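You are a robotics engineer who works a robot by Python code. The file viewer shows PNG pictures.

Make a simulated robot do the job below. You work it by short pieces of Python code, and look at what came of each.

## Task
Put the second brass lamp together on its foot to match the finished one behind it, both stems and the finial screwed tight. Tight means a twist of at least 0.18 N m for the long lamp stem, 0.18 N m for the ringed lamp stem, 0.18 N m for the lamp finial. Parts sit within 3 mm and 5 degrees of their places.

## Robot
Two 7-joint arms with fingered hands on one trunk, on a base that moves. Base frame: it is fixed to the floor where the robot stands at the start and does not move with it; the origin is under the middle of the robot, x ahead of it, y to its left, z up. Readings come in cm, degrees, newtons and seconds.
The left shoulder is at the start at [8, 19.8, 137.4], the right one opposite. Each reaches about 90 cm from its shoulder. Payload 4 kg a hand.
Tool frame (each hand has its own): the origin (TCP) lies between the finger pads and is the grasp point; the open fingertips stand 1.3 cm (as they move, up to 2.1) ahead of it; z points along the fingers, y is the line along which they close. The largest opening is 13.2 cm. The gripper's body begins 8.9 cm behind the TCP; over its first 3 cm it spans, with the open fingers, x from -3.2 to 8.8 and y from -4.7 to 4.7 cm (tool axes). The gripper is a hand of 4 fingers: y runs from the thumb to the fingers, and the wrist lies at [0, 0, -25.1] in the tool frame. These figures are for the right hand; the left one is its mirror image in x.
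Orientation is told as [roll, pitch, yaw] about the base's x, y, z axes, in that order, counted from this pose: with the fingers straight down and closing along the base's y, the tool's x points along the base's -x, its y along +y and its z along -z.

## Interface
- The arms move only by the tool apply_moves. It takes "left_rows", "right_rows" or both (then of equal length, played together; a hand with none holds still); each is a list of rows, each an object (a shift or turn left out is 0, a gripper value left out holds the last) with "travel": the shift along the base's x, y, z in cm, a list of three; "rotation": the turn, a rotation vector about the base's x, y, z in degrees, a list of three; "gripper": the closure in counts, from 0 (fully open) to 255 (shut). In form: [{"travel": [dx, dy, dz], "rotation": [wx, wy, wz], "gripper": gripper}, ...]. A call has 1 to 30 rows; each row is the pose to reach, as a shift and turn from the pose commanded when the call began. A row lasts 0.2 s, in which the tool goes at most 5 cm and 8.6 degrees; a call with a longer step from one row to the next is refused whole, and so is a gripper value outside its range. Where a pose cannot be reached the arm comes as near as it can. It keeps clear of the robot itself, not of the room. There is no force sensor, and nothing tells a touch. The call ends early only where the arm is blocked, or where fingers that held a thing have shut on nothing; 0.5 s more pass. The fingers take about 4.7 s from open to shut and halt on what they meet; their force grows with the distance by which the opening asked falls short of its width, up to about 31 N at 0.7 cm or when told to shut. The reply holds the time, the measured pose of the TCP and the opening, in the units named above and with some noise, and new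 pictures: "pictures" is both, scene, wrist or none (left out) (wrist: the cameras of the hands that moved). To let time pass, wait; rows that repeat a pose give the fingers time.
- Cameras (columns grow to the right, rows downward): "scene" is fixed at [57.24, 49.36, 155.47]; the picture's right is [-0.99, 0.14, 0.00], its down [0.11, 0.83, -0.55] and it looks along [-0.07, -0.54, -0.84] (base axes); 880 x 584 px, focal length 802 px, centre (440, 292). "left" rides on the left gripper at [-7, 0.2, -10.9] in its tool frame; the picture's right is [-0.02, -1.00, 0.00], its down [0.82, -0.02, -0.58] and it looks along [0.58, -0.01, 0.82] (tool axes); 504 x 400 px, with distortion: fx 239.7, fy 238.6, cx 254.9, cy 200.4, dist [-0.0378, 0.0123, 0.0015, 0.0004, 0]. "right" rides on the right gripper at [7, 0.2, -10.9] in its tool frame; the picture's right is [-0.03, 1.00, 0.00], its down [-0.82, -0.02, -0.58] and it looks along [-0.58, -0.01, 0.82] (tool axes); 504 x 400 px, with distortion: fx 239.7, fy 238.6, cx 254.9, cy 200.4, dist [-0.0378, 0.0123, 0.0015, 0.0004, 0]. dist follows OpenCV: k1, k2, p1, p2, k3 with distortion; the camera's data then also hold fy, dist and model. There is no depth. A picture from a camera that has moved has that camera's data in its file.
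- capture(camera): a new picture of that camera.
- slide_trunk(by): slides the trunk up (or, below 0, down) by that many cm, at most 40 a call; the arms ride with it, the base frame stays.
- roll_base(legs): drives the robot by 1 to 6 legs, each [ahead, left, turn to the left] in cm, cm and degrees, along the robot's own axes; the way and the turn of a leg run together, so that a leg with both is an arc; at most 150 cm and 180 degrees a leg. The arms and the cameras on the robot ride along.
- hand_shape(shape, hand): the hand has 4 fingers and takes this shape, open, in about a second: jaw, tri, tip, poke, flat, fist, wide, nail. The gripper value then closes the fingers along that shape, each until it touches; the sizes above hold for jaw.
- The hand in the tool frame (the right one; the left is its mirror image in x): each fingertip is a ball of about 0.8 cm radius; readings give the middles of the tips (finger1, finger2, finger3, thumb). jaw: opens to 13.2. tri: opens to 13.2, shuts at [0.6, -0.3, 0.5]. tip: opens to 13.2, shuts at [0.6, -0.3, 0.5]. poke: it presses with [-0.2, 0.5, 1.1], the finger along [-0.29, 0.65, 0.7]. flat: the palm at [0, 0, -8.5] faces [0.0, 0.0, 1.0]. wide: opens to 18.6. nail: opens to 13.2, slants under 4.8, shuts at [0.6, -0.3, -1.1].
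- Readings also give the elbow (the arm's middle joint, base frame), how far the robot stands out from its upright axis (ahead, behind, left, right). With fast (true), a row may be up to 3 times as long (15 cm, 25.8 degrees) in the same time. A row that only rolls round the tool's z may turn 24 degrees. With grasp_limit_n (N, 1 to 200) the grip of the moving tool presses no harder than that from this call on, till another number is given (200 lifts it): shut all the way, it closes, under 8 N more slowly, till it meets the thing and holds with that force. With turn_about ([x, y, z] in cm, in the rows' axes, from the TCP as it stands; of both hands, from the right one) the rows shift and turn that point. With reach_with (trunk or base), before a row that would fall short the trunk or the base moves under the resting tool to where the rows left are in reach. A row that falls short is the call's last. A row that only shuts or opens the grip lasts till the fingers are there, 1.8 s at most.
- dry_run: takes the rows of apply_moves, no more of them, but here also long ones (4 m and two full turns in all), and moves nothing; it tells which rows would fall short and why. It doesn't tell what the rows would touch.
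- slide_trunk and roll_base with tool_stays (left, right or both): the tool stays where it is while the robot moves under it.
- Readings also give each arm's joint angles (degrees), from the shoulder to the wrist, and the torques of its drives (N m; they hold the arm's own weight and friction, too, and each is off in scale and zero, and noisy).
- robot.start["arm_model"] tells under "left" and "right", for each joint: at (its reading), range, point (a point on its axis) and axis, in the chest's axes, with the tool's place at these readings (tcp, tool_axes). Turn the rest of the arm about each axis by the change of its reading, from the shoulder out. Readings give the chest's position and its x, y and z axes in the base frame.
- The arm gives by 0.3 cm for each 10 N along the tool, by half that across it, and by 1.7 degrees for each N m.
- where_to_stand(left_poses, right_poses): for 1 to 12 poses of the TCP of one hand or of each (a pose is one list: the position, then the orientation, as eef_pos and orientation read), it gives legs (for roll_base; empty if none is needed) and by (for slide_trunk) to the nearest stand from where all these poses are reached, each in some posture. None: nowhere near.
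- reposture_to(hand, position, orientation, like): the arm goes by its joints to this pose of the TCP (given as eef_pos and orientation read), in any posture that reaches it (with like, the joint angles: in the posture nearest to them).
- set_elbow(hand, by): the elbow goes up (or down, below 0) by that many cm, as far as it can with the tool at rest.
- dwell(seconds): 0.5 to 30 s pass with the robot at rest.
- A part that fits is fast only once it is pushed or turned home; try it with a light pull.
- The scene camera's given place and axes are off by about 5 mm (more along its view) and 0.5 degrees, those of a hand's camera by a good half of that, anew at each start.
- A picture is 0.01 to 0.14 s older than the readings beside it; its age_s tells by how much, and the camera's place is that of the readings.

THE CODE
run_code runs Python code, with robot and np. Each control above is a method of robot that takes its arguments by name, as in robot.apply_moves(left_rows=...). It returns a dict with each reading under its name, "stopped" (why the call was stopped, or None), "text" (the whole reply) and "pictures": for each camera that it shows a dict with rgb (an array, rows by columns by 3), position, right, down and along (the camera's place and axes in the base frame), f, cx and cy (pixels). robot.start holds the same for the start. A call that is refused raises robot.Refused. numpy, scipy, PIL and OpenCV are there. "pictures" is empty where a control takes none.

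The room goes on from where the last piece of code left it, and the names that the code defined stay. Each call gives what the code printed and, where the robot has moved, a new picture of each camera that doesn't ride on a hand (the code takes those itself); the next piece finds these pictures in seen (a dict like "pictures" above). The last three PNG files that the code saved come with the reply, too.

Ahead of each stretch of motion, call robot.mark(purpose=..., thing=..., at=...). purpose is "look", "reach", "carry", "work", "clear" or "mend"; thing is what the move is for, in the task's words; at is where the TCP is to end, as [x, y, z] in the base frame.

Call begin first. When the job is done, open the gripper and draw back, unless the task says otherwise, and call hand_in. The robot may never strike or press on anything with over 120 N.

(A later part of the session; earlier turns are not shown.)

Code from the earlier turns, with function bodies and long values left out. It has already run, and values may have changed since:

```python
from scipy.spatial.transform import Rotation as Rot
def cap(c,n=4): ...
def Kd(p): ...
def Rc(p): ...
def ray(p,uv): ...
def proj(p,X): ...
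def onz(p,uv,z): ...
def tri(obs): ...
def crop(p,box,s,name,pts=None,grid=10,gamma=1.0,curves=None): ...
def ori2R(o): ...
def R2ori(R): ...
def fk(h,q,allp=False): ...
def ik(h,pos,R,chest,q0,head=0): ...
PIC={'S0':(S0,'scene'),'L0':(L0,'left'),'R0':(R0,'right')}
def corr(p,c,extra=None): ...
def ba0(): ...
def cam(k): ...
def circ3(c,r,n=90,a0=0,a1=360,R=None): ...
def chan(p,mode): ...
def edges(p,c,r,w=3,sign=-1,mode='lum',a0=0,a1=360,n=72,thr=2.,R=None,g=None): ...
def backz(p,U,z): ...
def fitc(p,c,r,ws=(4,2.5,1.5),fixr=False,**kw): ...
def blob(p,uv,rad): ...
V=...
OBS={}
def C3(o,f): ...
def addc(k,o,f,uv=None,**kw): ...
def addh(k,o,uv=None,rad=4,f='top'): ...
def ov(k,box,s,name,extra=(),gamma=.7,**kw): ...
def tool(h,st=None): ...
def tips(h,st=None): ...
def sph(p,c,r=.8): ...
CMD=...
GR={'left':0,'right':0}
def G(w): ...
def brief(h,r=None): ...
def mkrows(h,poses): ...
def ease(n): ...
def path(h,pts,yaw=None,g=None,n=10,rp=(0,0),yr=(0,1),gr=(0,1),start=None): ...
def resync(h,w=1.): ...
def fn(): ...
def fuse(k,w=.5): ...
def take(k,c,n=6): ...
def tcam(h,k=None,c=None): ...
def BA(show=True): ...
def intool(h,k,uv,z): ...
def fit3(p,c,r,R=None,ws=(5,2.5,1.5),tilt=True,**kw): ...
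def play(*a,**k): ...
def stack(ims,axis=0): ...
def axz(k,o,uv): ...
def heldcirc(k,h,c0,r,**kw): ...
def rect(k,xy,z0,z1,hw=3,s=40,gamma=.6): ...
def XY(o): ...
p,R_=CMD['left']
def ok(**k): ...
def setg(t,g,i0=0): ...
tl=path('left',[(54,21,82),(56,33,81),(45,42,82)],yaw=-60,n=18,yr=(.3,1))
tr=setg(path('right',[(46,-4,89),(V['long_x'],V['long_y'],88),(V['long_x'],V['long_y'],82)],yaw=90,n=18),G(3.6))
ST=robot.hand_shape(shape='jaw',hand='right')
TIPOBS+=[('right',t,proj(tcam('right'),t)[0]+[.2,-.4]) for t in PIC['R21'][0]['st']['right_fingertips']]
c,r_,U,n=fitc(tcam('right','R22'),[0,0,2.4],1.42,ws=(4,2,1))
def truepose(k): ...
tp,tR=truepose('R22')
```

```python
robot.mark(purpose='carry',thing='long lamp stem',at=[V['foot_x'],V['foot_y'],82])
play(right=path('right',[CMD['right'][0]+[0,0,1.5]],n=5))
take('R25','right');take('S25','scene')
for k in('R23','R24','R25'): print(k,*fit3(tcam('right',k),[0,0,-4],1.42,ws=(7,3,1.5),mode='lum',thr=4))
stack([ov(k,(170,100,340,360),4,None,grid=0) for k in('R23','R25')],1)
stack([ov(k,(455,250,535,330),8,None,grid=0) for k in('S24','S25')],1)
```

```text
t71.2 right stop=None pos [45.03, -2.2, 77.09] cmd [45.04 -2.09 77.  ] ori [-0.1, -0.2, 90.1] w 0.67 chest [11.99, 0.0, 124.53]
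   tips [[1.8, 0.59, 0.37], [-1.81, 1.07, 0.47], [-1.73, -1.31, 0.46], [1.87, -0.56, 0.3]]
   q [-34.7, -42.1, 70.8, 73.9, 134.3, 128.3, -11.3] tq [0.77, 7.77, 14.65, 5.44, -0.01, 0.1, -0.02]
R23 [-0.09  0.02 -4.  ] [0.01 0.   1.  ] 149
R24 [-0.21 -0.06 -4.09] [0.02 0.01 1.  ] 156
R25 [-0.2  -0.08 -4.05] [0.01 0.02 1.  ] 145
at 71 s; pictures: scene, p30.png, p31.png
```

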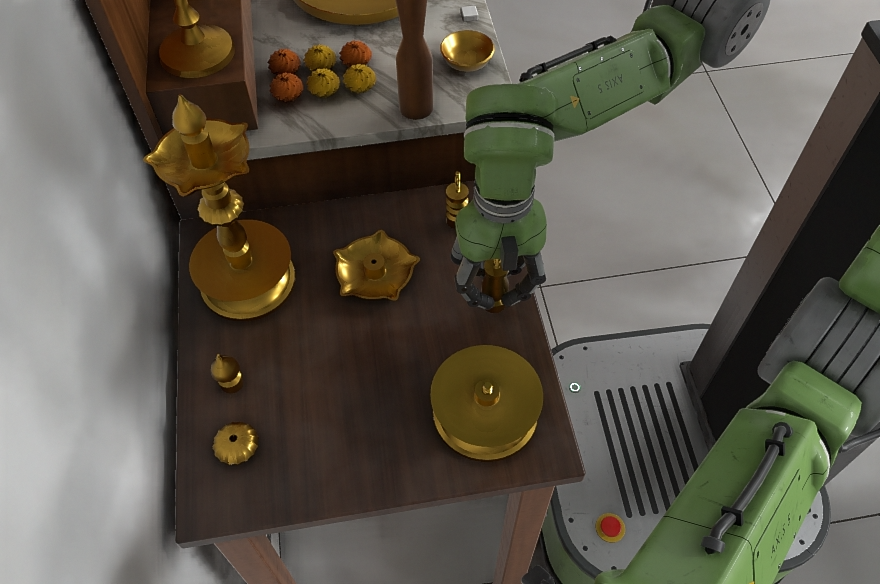

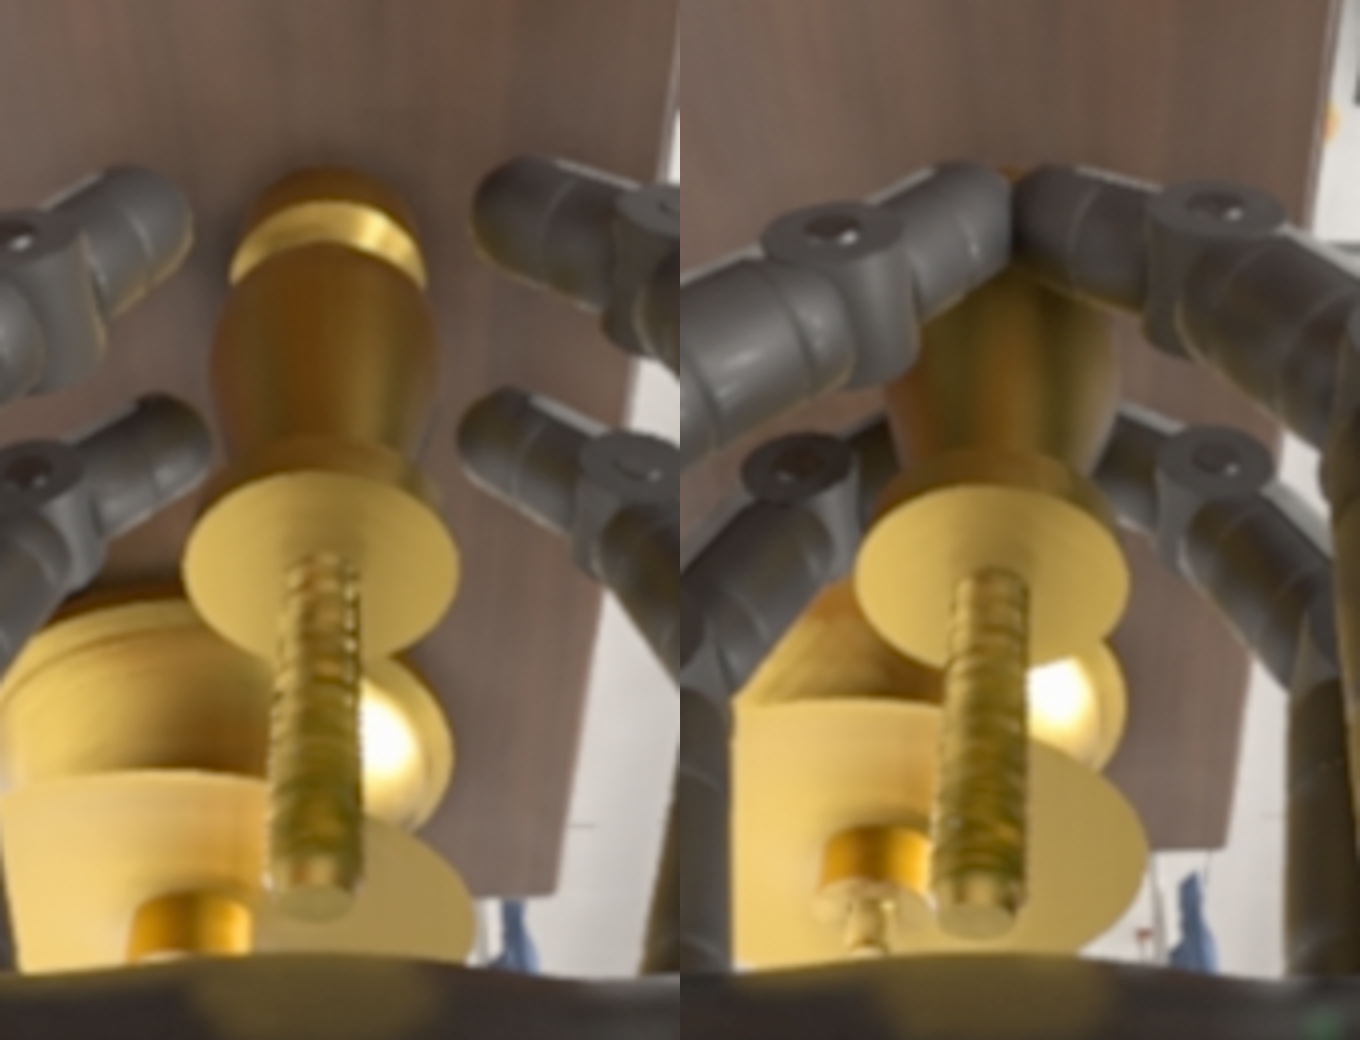

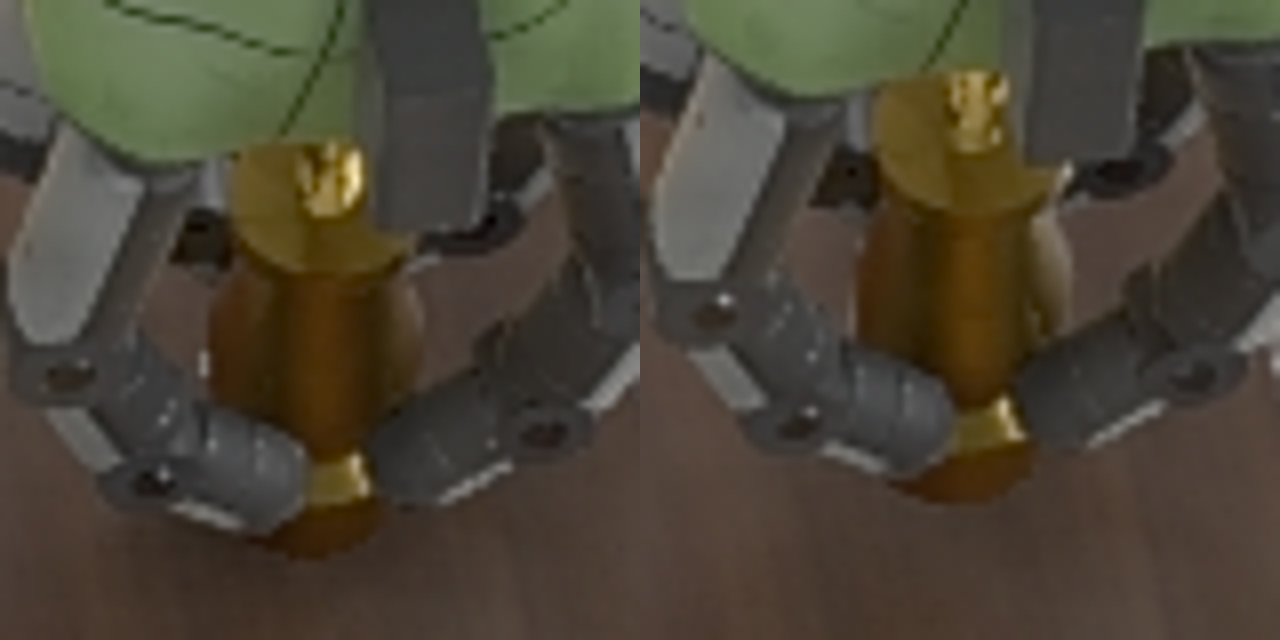

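```python
def pose_for(b,ax,target,yaw):
    """tool pose that puts the in-hand point b at target, with the in-hand axis ax (pointing down) vertical"""
    ax=np.array(ax,float)/np.linalg.norm(ax); R=ori2R([0,0,yaw]); a=R@ax; w=np.cross(a,[0,0,-1.])
    R=Rot.from_rotvec(w).as_matrix()@R; return np.array(target)-R@np.array(b),R
b=np.array([-.07,.04,3.5]); ax=np.array([.013,.013,1])
tp,tR=pose_for(b,ax,[*XY('foot'),78.95],90); o=R2ori(tR); print(tp,o)
t=path('right',[(45,-2.1,86),(45.5,0,85),(tp[0],tp[1],85.5),tp],yaw=o[2],rp=o[:2],n=18)
assert ok(right=t); play(right=t)
take('R26','right');take('S26','scene')
def locate(k,c0,r,**kw):
    h=PIC[k][1]; tp,tR=truepose(k); c=tR.T@(np.array(c0)-tp)
    c,n,m=fit3(tcam(h,k),c,r,R=tR.T,tilt=False,**kw); return c,m
c,m=locate('R26',C3('pl','rim'),6.01,thr=6,ws=(4,2,1.2));tp,tR=truepose('R26');print('plate in tool',c,m,'tcp by plate',C3('pl','rim')-tR@c,'by reading',tp,R2ori(tR))
print(*fit3(tcam('right','R26'),[-.2,0,-4],1.42,ws=(5,3,1.5),mode='lum',thr=3,sign=0))
ov('R26',(130,30,380,350),4,fn(),grid=0,extra=[circ3(C3('pl','rim'),6.01),circ3([*XY('pl'),77.65],1.3)])
ov('S26',(445,330,535,420),12,fn(),grid=0,extra=[circ3([*XY('foot'),78.95],1.35),circ3([*XY('foot'),78.95+7.55],1.42)])
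ov('S0',(465,250,525,330),12,fn(),grid=0,extra=[circ3([*XY('long'),71.94],1.35),circ3([*XY('long'),71.94+7.55],1.42)])
```

```text
[48.2  11.24 82.45] [-0.74 -0.74 90.  ]
t76.0 right stop=None pos [48.04, 11.06, 82.5] cmd [48.2  11.24 82.45] ori [-0.8, -0.5, 90.1] w 0.67 chest [11.91, 0.05, 124.52]
   tips [[1.8, 0.59, 0.37], [-1.81, 1.07, 0.47], [-1.73, -1.31, 0.46], [1.87, -0.56, 0.3]]
   q [-47.6, -15.4, 68.8, 55.5, 127.5, 137.7, -4.8] tq [0.65, 16.05, 17.03, 5.54, 0.0, -0.04, -0.04]
plate in tool [-0.19 -0.05  5.59] 90 tcp by plate [48.11 11.15 82.38] by reading [48.05 11.06 82.35] [-0.82 -0.62 90.12]
[-0.22 -0.09 -4.01] [0.02 0.02 1.  ] 124
at 76 s; pictures: scene, p32.png, p33.png, p34.png
```

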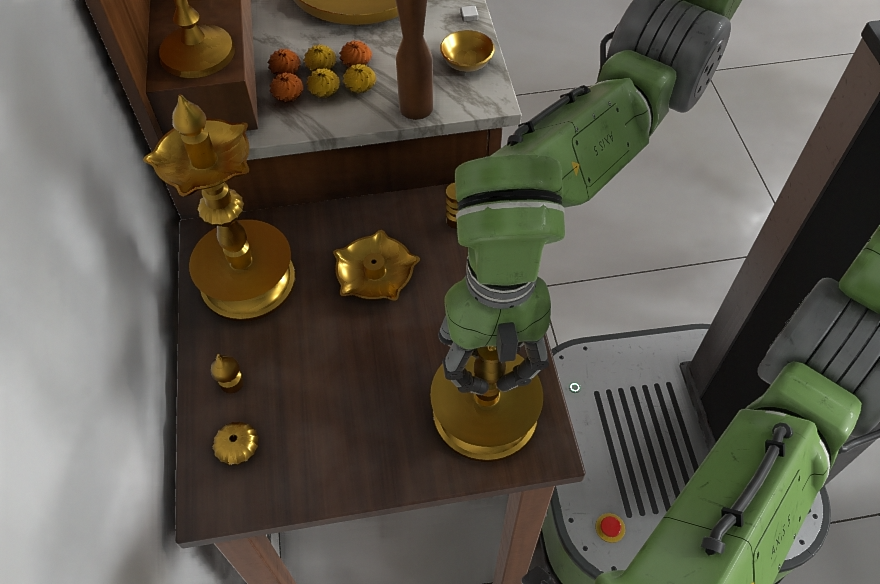

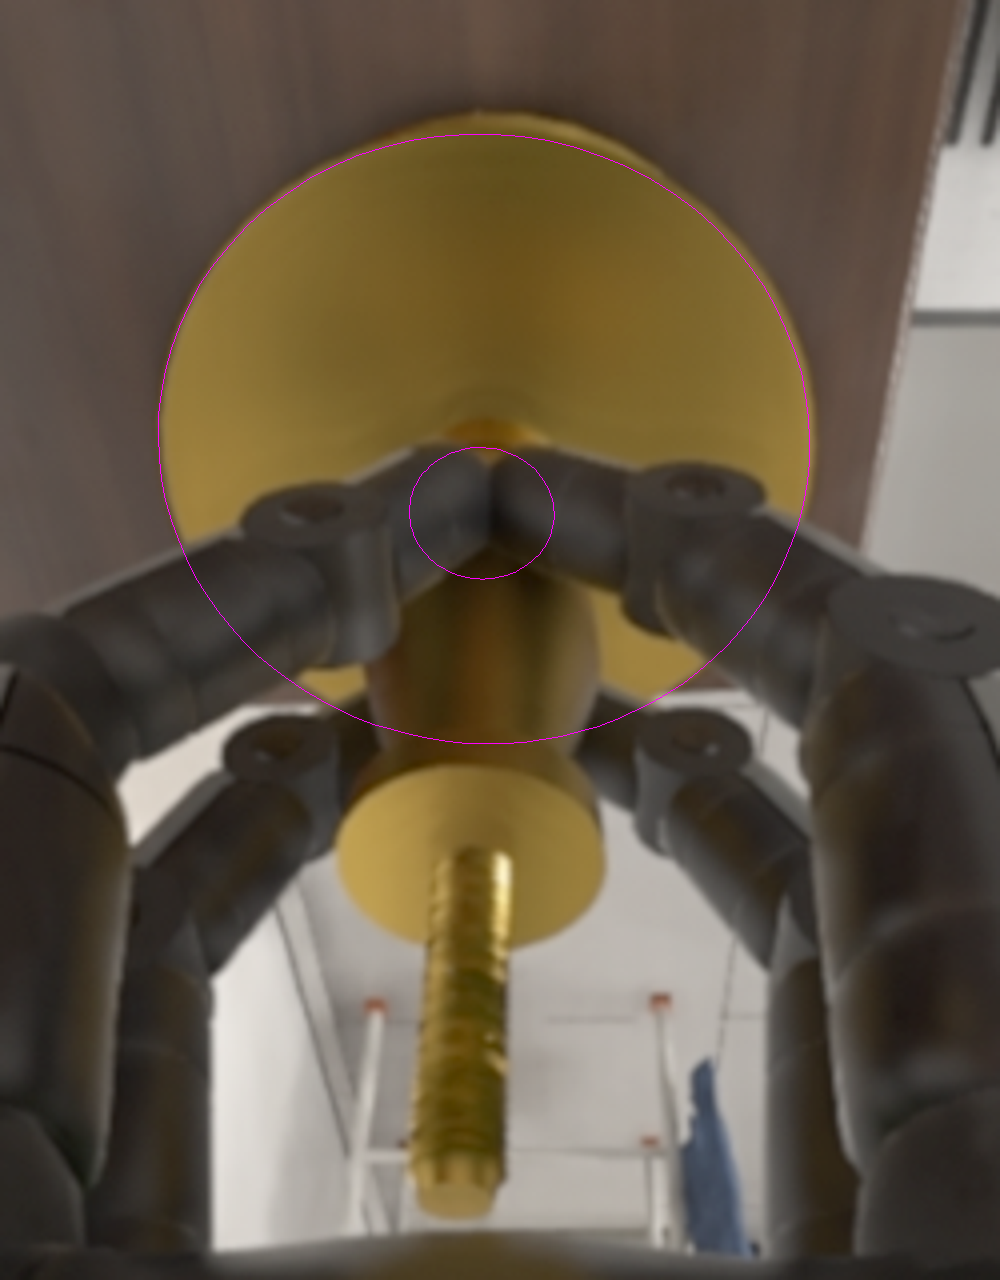

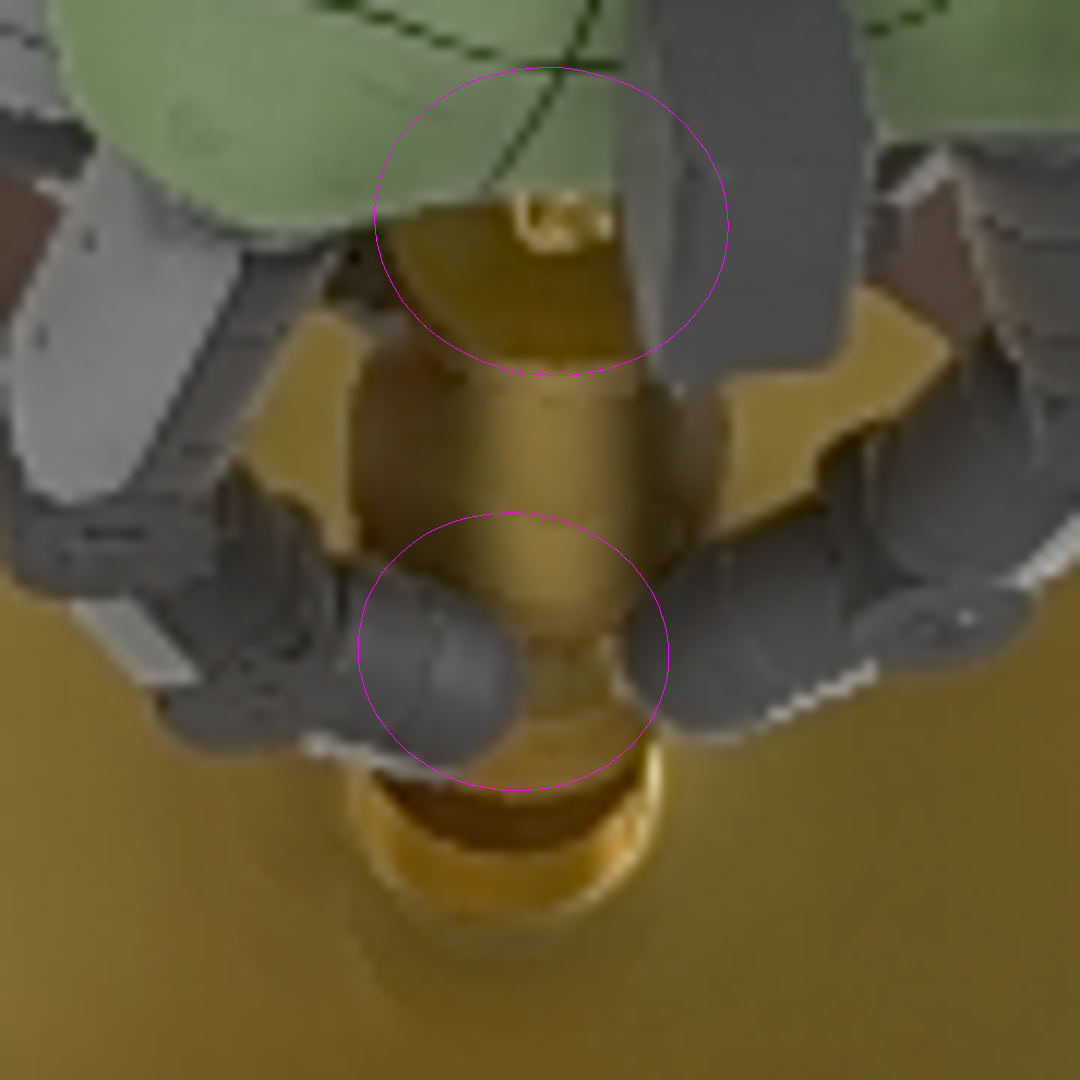

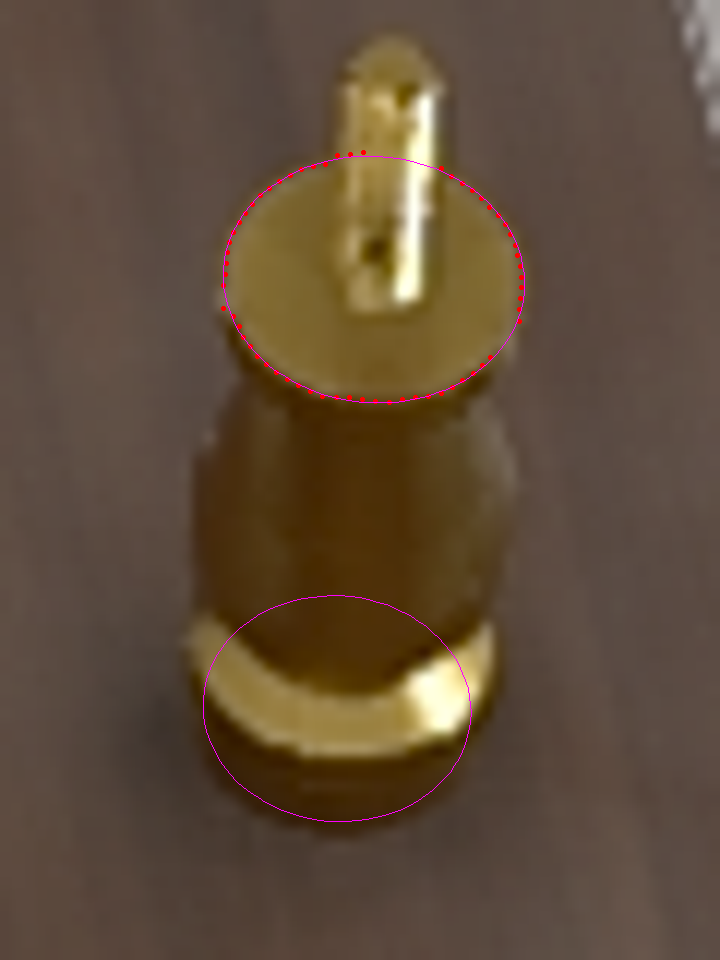

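```python
CMD['right'][0]=np.array([48.11,11.13,82.38])
tp,tR=pose_for(b,ax,[*XY('foot'),78.85],90)
play(right=path('right',[tp,tp,tp-[0,0,.55]],rp=None,n=7))
def stemstate(i,show=True):
    k=f'R{i}';take(k,'right');take(f'S{i}','scene')
    c,m=locate(k,C3('pl','rim'),6.01,thr=6,ws=(4,2,1.2));tp,tR=truepose(k);t2=C3('pl','rim')-tR@c
    f,n,m2=fit3(tcam('right',k),stemstate.f,1.42,ws=(7,3,1.5),mode='lum',thr=3,sign=0); stemstate.f=f
    print('tcp by plate',t2,m,'by reading',tp,R2ori(tR),'flange in hand',f,n,m2,'world',t2+tR@f)
    if show: stack([ov(k,(130,50,380,350),3,None,grid=0),ov(f'S{i}',(420,320,560,470),6,None,grid=0,extra=[circ3(C3('foot','rim'),5.81)])],1)
stemstate.f=np.array([-.2,-.08,-4.0])
stemstate(27)
```

```text
t77.8 right stop=None pos [48.21, 11.32, 81.93] cmd [48.2  11.24 81.8 ] ori [-0.6, -0.5, 90.1] w 0.68 chest [11.89, 0.08, 124.52]
   tips [[1.8, 0.59, 0.37], [-1.81, 1.07, 0.47], [-1.86, -1.26, 0.44], [1.87, -0.56, 0.3]]
   q [-47.6, -14.8, 67.5, 55.5, 128.4, 136.6, -4.0] tq [1.76, 16.89, 16.88, 5.61, -0.43, -0.45, 0.0]
tcp by plate [48.21 11.28 81.8 ] 87 by reading [48.18 11.3  81.76] [-0.66 -0.61 90.11] flange in hand [-0.23 -0.07 -3.98] [0.01 0.02 1.  ] 138 world [48.24 11.47 85.78]
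at 78 s; pictures: scene, p35.png
```

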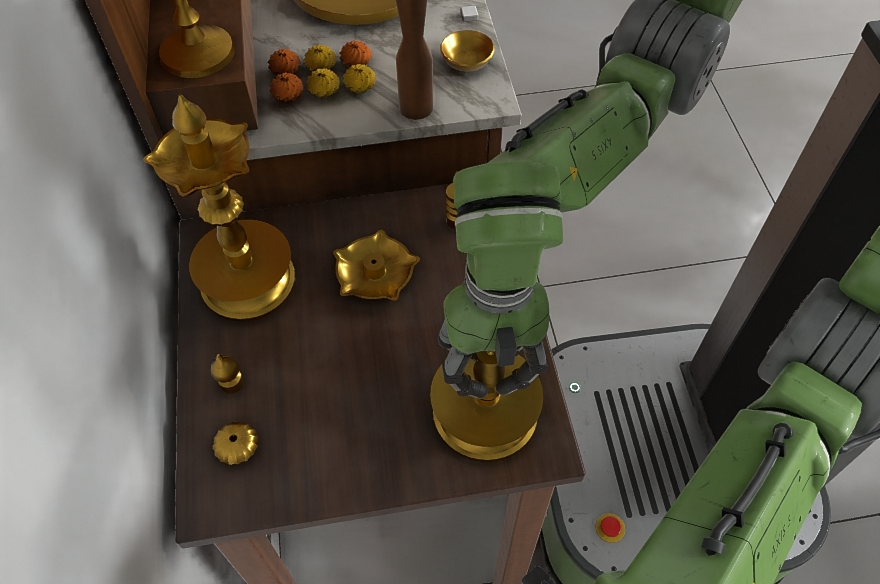

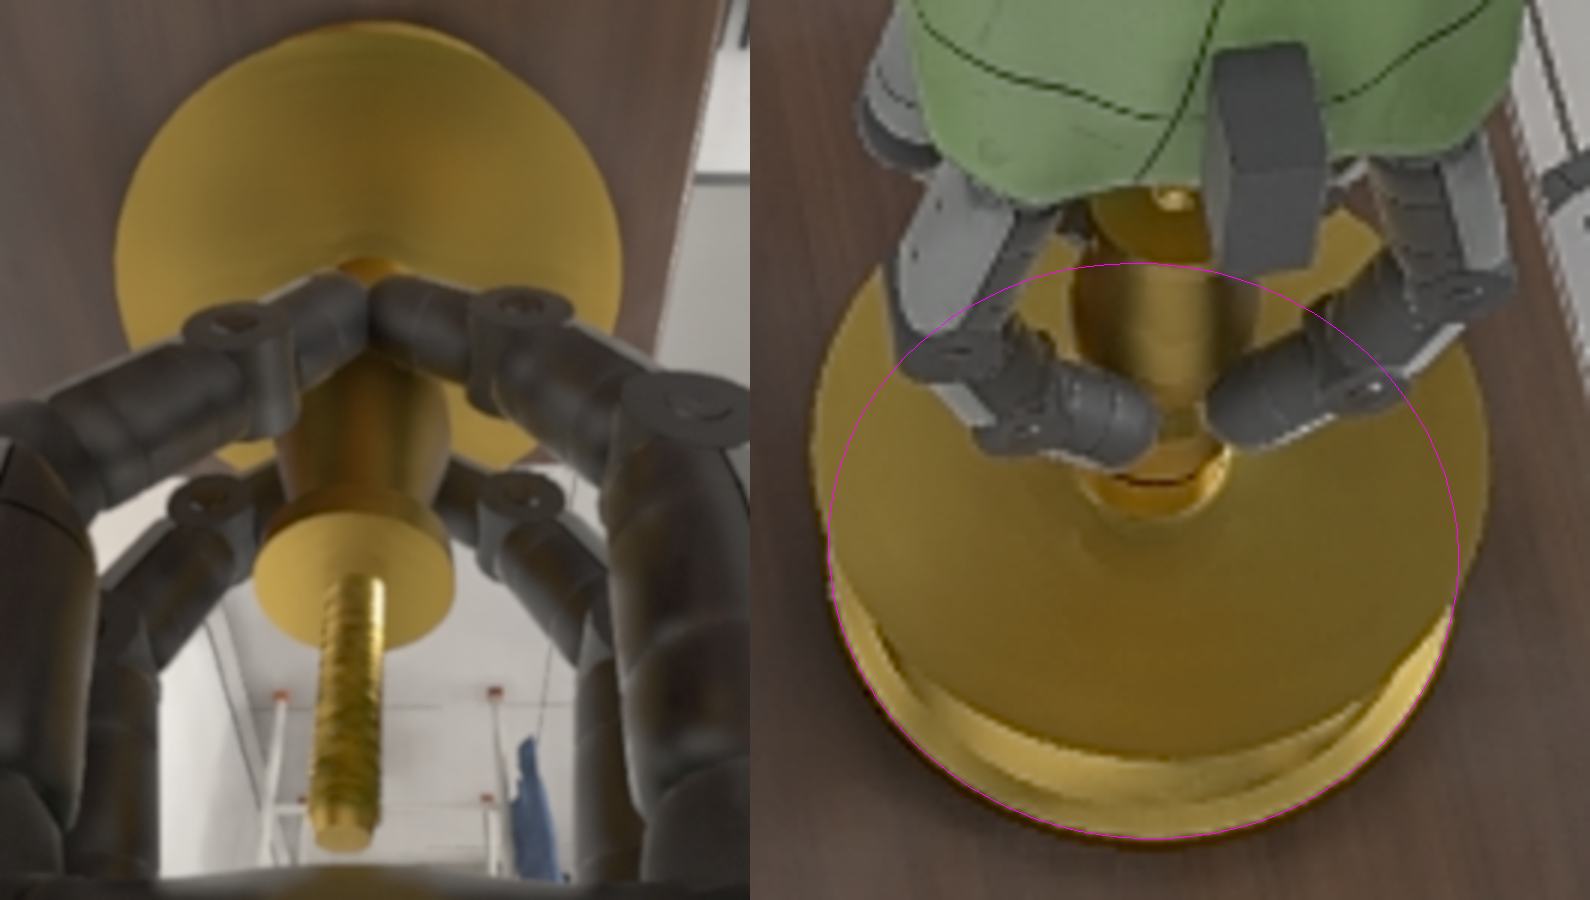

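```python
def wrench(h,ref,st=None):
    st=st or ST; P_,RR,pts,axs=fk(h,st[h+'_joint angles'],True)
    J=np.c_[np.cross(axs,P_-pts),axs[:,2]]; J[:,:3]/=100
    sg=np.array([.3,.45,.4,.25,.07,.07,.05]); d=np.array(st[h+'_joint torques'])-ref
    w=np.linalg.lstsq(J/sg[:,None],d/sg,rcond=None)[0]; print('   push (N)',w[:3],'twist cw (Nm)',round(-w[3],3)); return w
REF=np.array([0.35,16.05,17.0,5.6,0.0,0.0,0.01])
wrench('right',REF)
def turn(h,ang,dz=0,step=8.,ctr=None,shift=(0,0),start=None,g=None):
    p0,Ra=start or CMD[h]; c=np.r_[XY('foot') if ctr is None else ctr,0]; n=int(np.ceil(abs(ang)/step))+1
    w=np.ones(n);w[0]=w[-1]=.5; out=[]
    for s in np.cumsum(w)/w.sum():
        Q=Rot.from_euler('z',ang*s,degrees=True).as_matrix(); out.append((c+Q@(p0-c)+np.r_[shift,dz]*s,Q@Ra,g))
    return out
robot.mark(purpose='work',thing='long lamp stem',at=[V['foot_x'],V['foot_y'],81.2])
play(right=turn('right',-90,-.22));wrench('right',REF)
stemstate(28)
```

```text
push (N) [ 2.13 -0.59 -0.31] twist cw (Nm) 0.004
t80.8 right stop=None pos [48.19, 11.38, 81.89] cmd [48.09 11.36 81.58] ori [-0.7, -0.7, -0.3] w 0.66 chest [11.96, 0.15, 124.65]
   tips [[1.8, 0.59, 0.37], [-1.81, 1.07, 0.47], [-1.86, -1.26, 0.44], [1.87, -0.56, 0.3]]
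   q [-48.3, -6.8, 51.4, 68.2, 118.7, 148.1, 77.9] tq [1.12, 12.22, 13.05, 4.5, -0.75, -0.11, 0.03]
   push (N) [-0.67 -5.4  -3.82] twist cw (Nm) 0.007
tcp by plate [48.11 11.35 81.74] 89 by reading [48.17 11.35 81.74] [-0.7  -0.8  -0.29] flange in hand [-0.2  -0.05 -4.06] [0.01 0.02 1.  ] 146 world [48.26 11.35 85.8 ]
at 81 s; pictures: scene, p36.png
```

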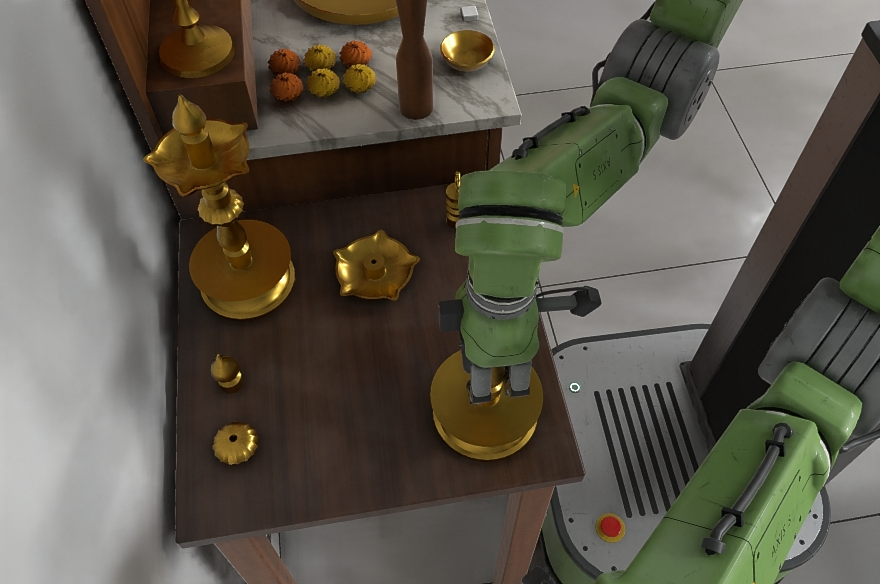

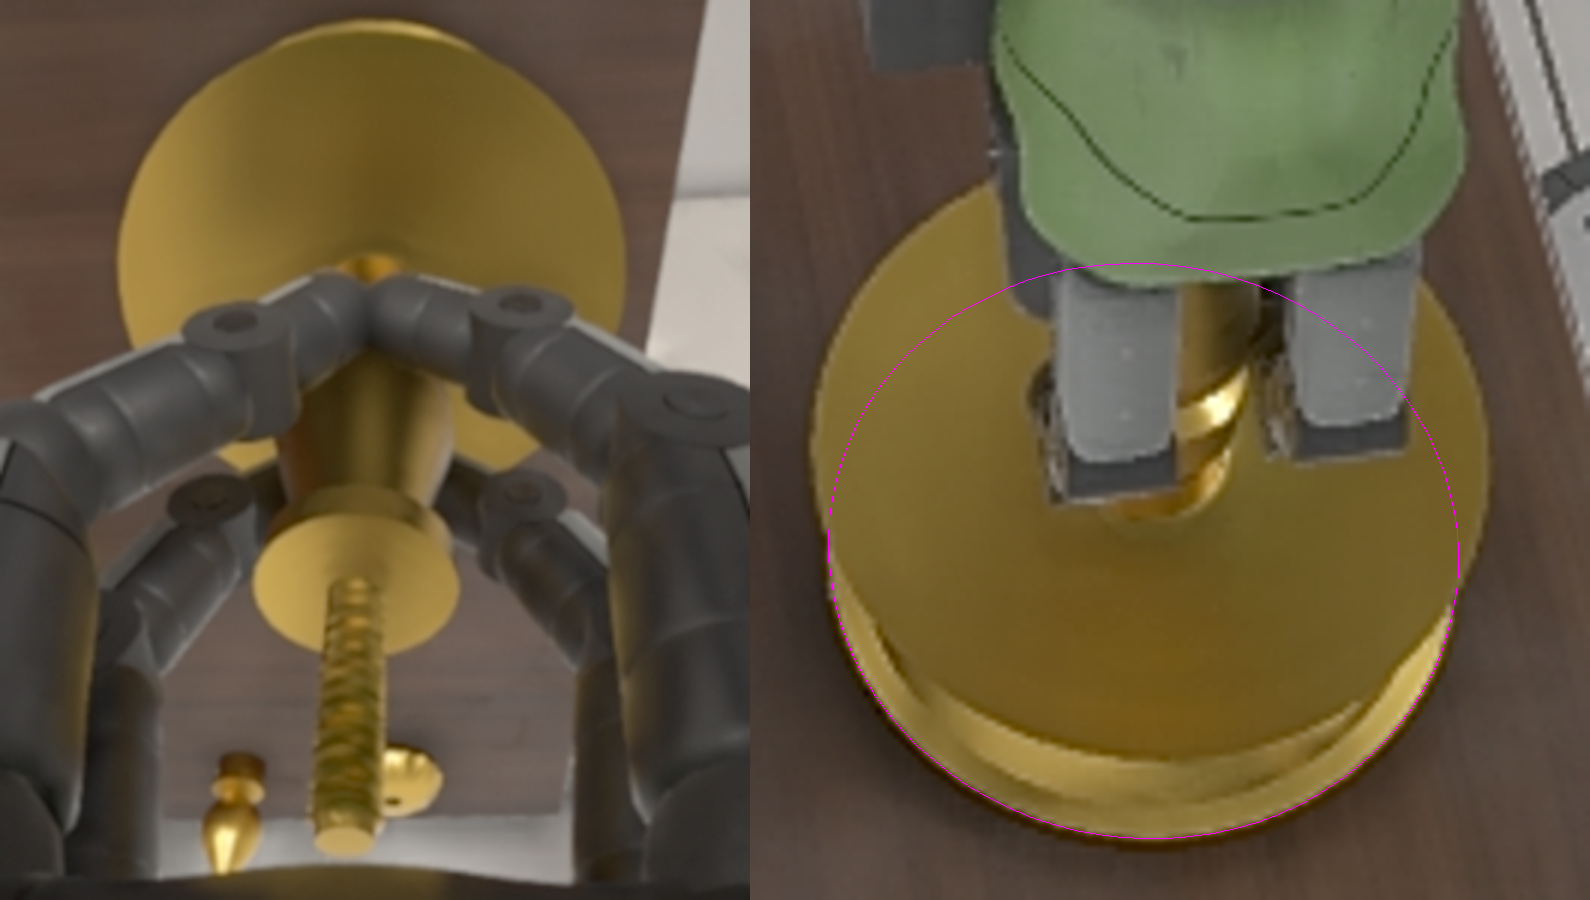

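```python
play(right=turn('right',-88,-.04,shift=(0,.04)));wrench('right',REF)
stemstate(29)
print([l for l in ST['text'].split('\n') if 'allow' in l])
```

```text
t83.6 right stop=None pos [48.34, 11.52, 81.79] cmd [48.21 11.51 81.54] ori [-0.8, -0.9, -88.3] w 0.66 chest [11.92, 0.24, 124.72]
   tips [[1.8, 0.59, 0.37], [-1.81, 1.07, 0.47], [-1.86, -1.26, 0.44], [1.87, -0.56, 0.3]]
   q [-47.7, 2.5, 34.1, 79.7, 107.7, 161.7, 153.7] tq [-0.33, 14.25, 12.37, 4.26, 0.61, 0.45, 0.07]
   push (N) [-0.39  3.62 -8.41] twist cw (Nm) 0.07
tcp by plate [48.19 11.45 81.71] 95 by reading [48.36 11.49 81.71] [ -0.82  -0.96 -88.23] flange in hand [-0.22 -0.06 -4.05] [0.02 0.02 1.  ] 154 world [48.19 11.3  85.77]
["right joints allow a turn about the tool's z of: [20.0, -350.0]"]
at 84 s; pictures: scene, p37.png
```

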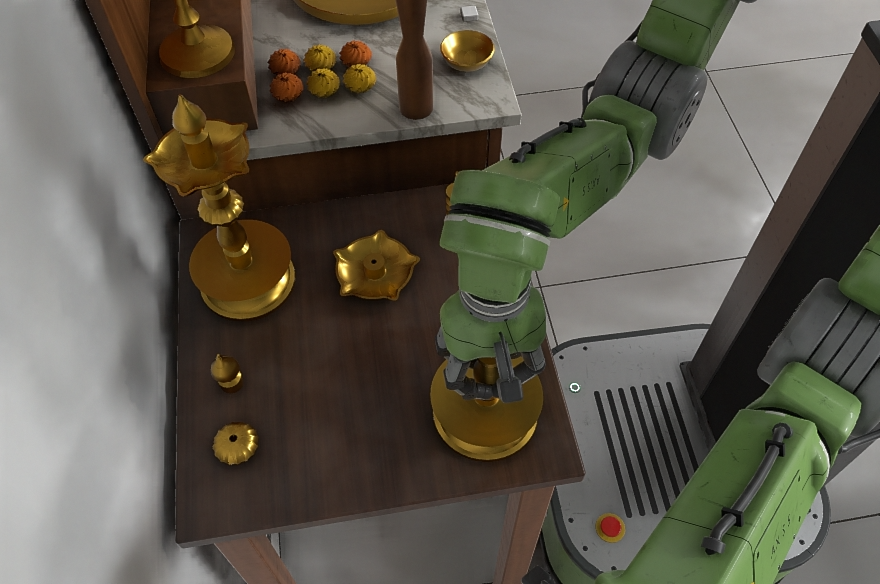

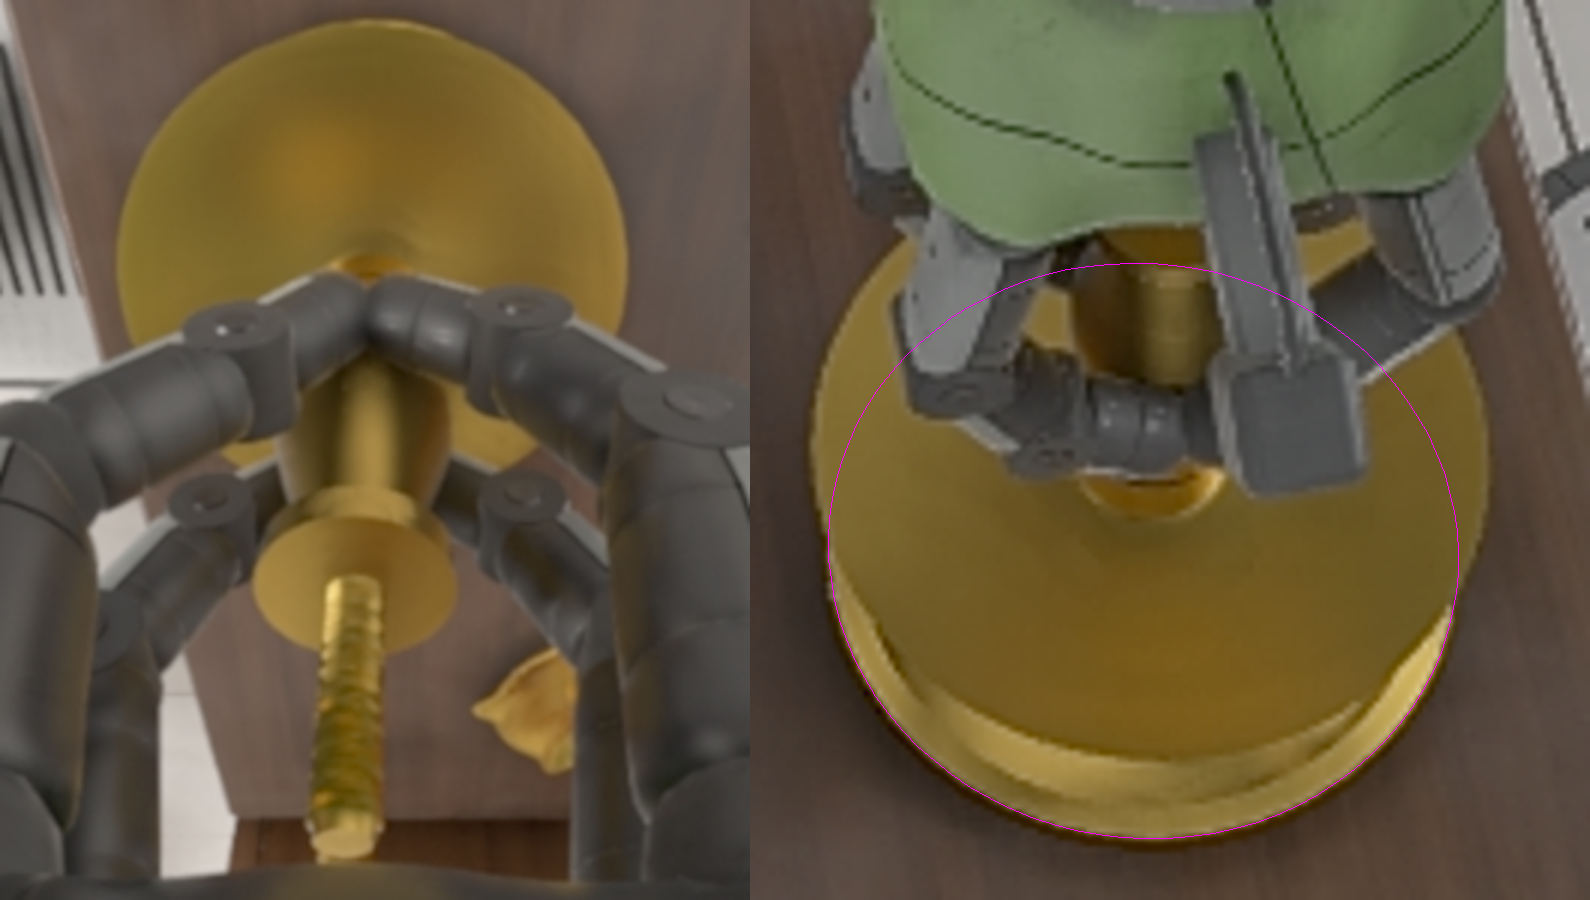

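```python
p,R_=CMD['right']; yaw=R2ori(R_)[2]
play(right=[(p+[0,0,.15],R_,None),(p+[0,0,.15],R_,G(2.6)),(np.r_[XY('foot'),81.65],ori2R([0,0,yaw]),None)])
stemstate.f=np.array([0,0,-4.1]);stemstate(30)
```

```text
t85.0 right stop=None pos [48.11, 11.24, 81.76] cmd [48.21 11.35 81.65] ori [-0.3, 0.0, -88.1] w 2.57 chest [12.06, 0.19, 124.78]
   tips [[1.83, 2.25, 0.52], [-1.87, 2.12, 0.55], [-1.79, -2.09, 0.5], [1.82, -2.15, 0.63]]
   q [-47.5, 2.1, 32.8, 82.3, 109.2, 160.5, 154.6] tq [0.94, 15.42, 12.88, 4.54, 0.19, -0.01, 0.03]
tcp by plate [48.07 11.29 81.66] 102 by reading [48.14 11.32 81.63] [ -0.27  -0.02 -88.07] flange in hand [-0.02  0.11 -4.09] [-0.    0.01  1.  ] 151 world [48.19 11.28 85.75]
at 85 s; pictures: scene, p38.png
```

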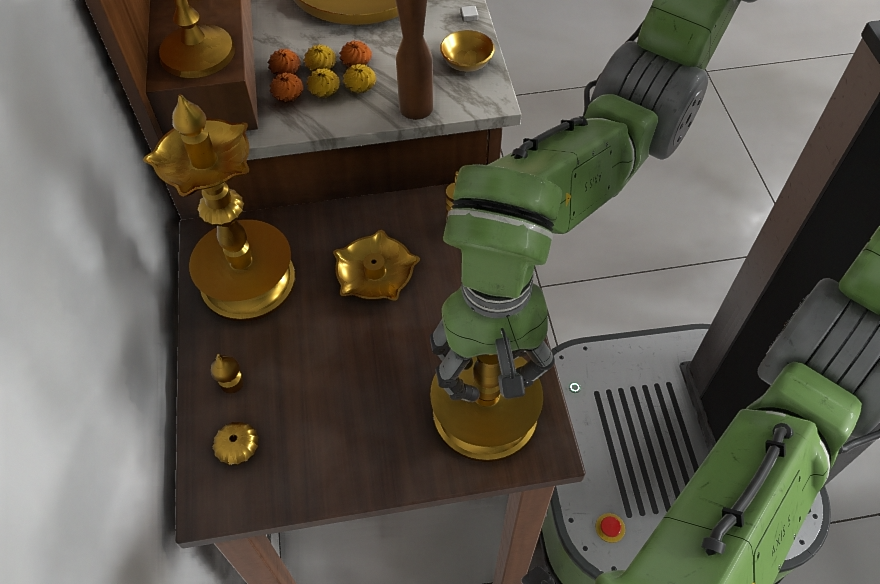

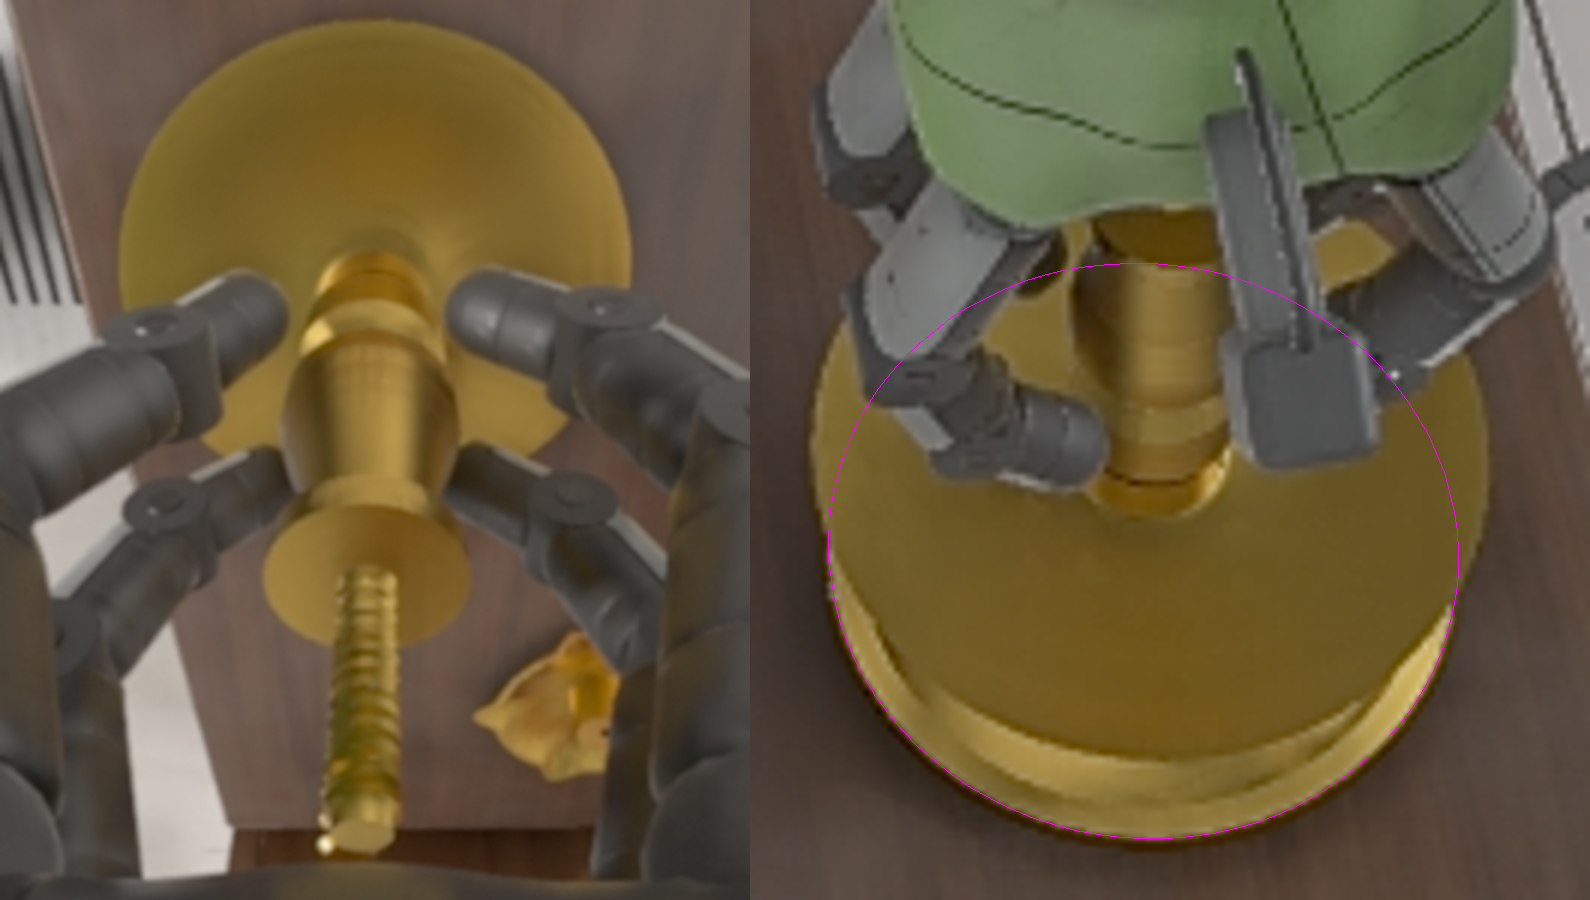

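```python
def roll(h,ang,dz=0,step=22.,shift=(0,0),start=None):
    p0,_=start or CMD[h]; return turn(h,ang,dz,step,ctr=p0[:2],shift=shift,start=start)
CMD['right'][0]=np.array([48.11,11.32,81.66])
t=roll('right',330,.1,shift=(.1,.03));print(ok(right=t))
try: play(right=t)
except robot.Refused as e:
    print(e); p=CMD['right'][0]+[.1,.03,.1]; R_=Rot.from_euler('z',7,degrees=True).as_matrix()@CMD['right'][1]
    play(right=[(p,R_,None)]+roll('right',323,start=(p,R_)))
stemstate(31)
print([l for l in ST['text'].split('\n') if 'allow' in l])
```

```text
right hand would fall short: row 9, 10, 11, 12, 13, 14, 15, 16 (row 9: joint 6, 7 at its end (1 is at the shoulder); short by 0.1 cm and 152.0 degrees; another posture of the arm reaches the last pose; with reach_with the robot looks for a place from which the rows are in reach)
right fingertips at the last pose, as now bent (base frame): [[51.1, 11.9, 81.4], [49.4, 8.8, 81.4], [45.7, 10.8, 81.4], [47.3, 13.9, 81.3]]
False
t88.6 right stop=None pos [48.35, 11.33, 81.88] cmd [48.21 11.35 81.76] ori [0.0, -0.4, -118.1] w 2.57 chest [11.97, 0.12, 124.83]
   tips [[1.77, 2.13, 0.44], [-1.87, 2.12, 0.55], [-1.79, -2.09, 0.5], [1.78, -2.08, 0.53]]
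   q [-47.5, -18.1, 83.5, 34.8, 136.0, 125.2, -148.4] tq [0.78, 14.06, 14.92, 4.68, 0.15, -0.04, 0.01]
tcp by plate [48.25 11.39 81.77] 96 by reading [48.37 11.35 81.73] [  -0.04   -0.43 -118.07] flange in hand [-0.16 -0.03 -3.97] [0.01 0.01 1.  ] 152 world [48.17 11.29 85.73]
["right joints allow a turn about the tool's z of: [350.0, -20.0]"]
at 89 s; pictures: scene, p39.png
```

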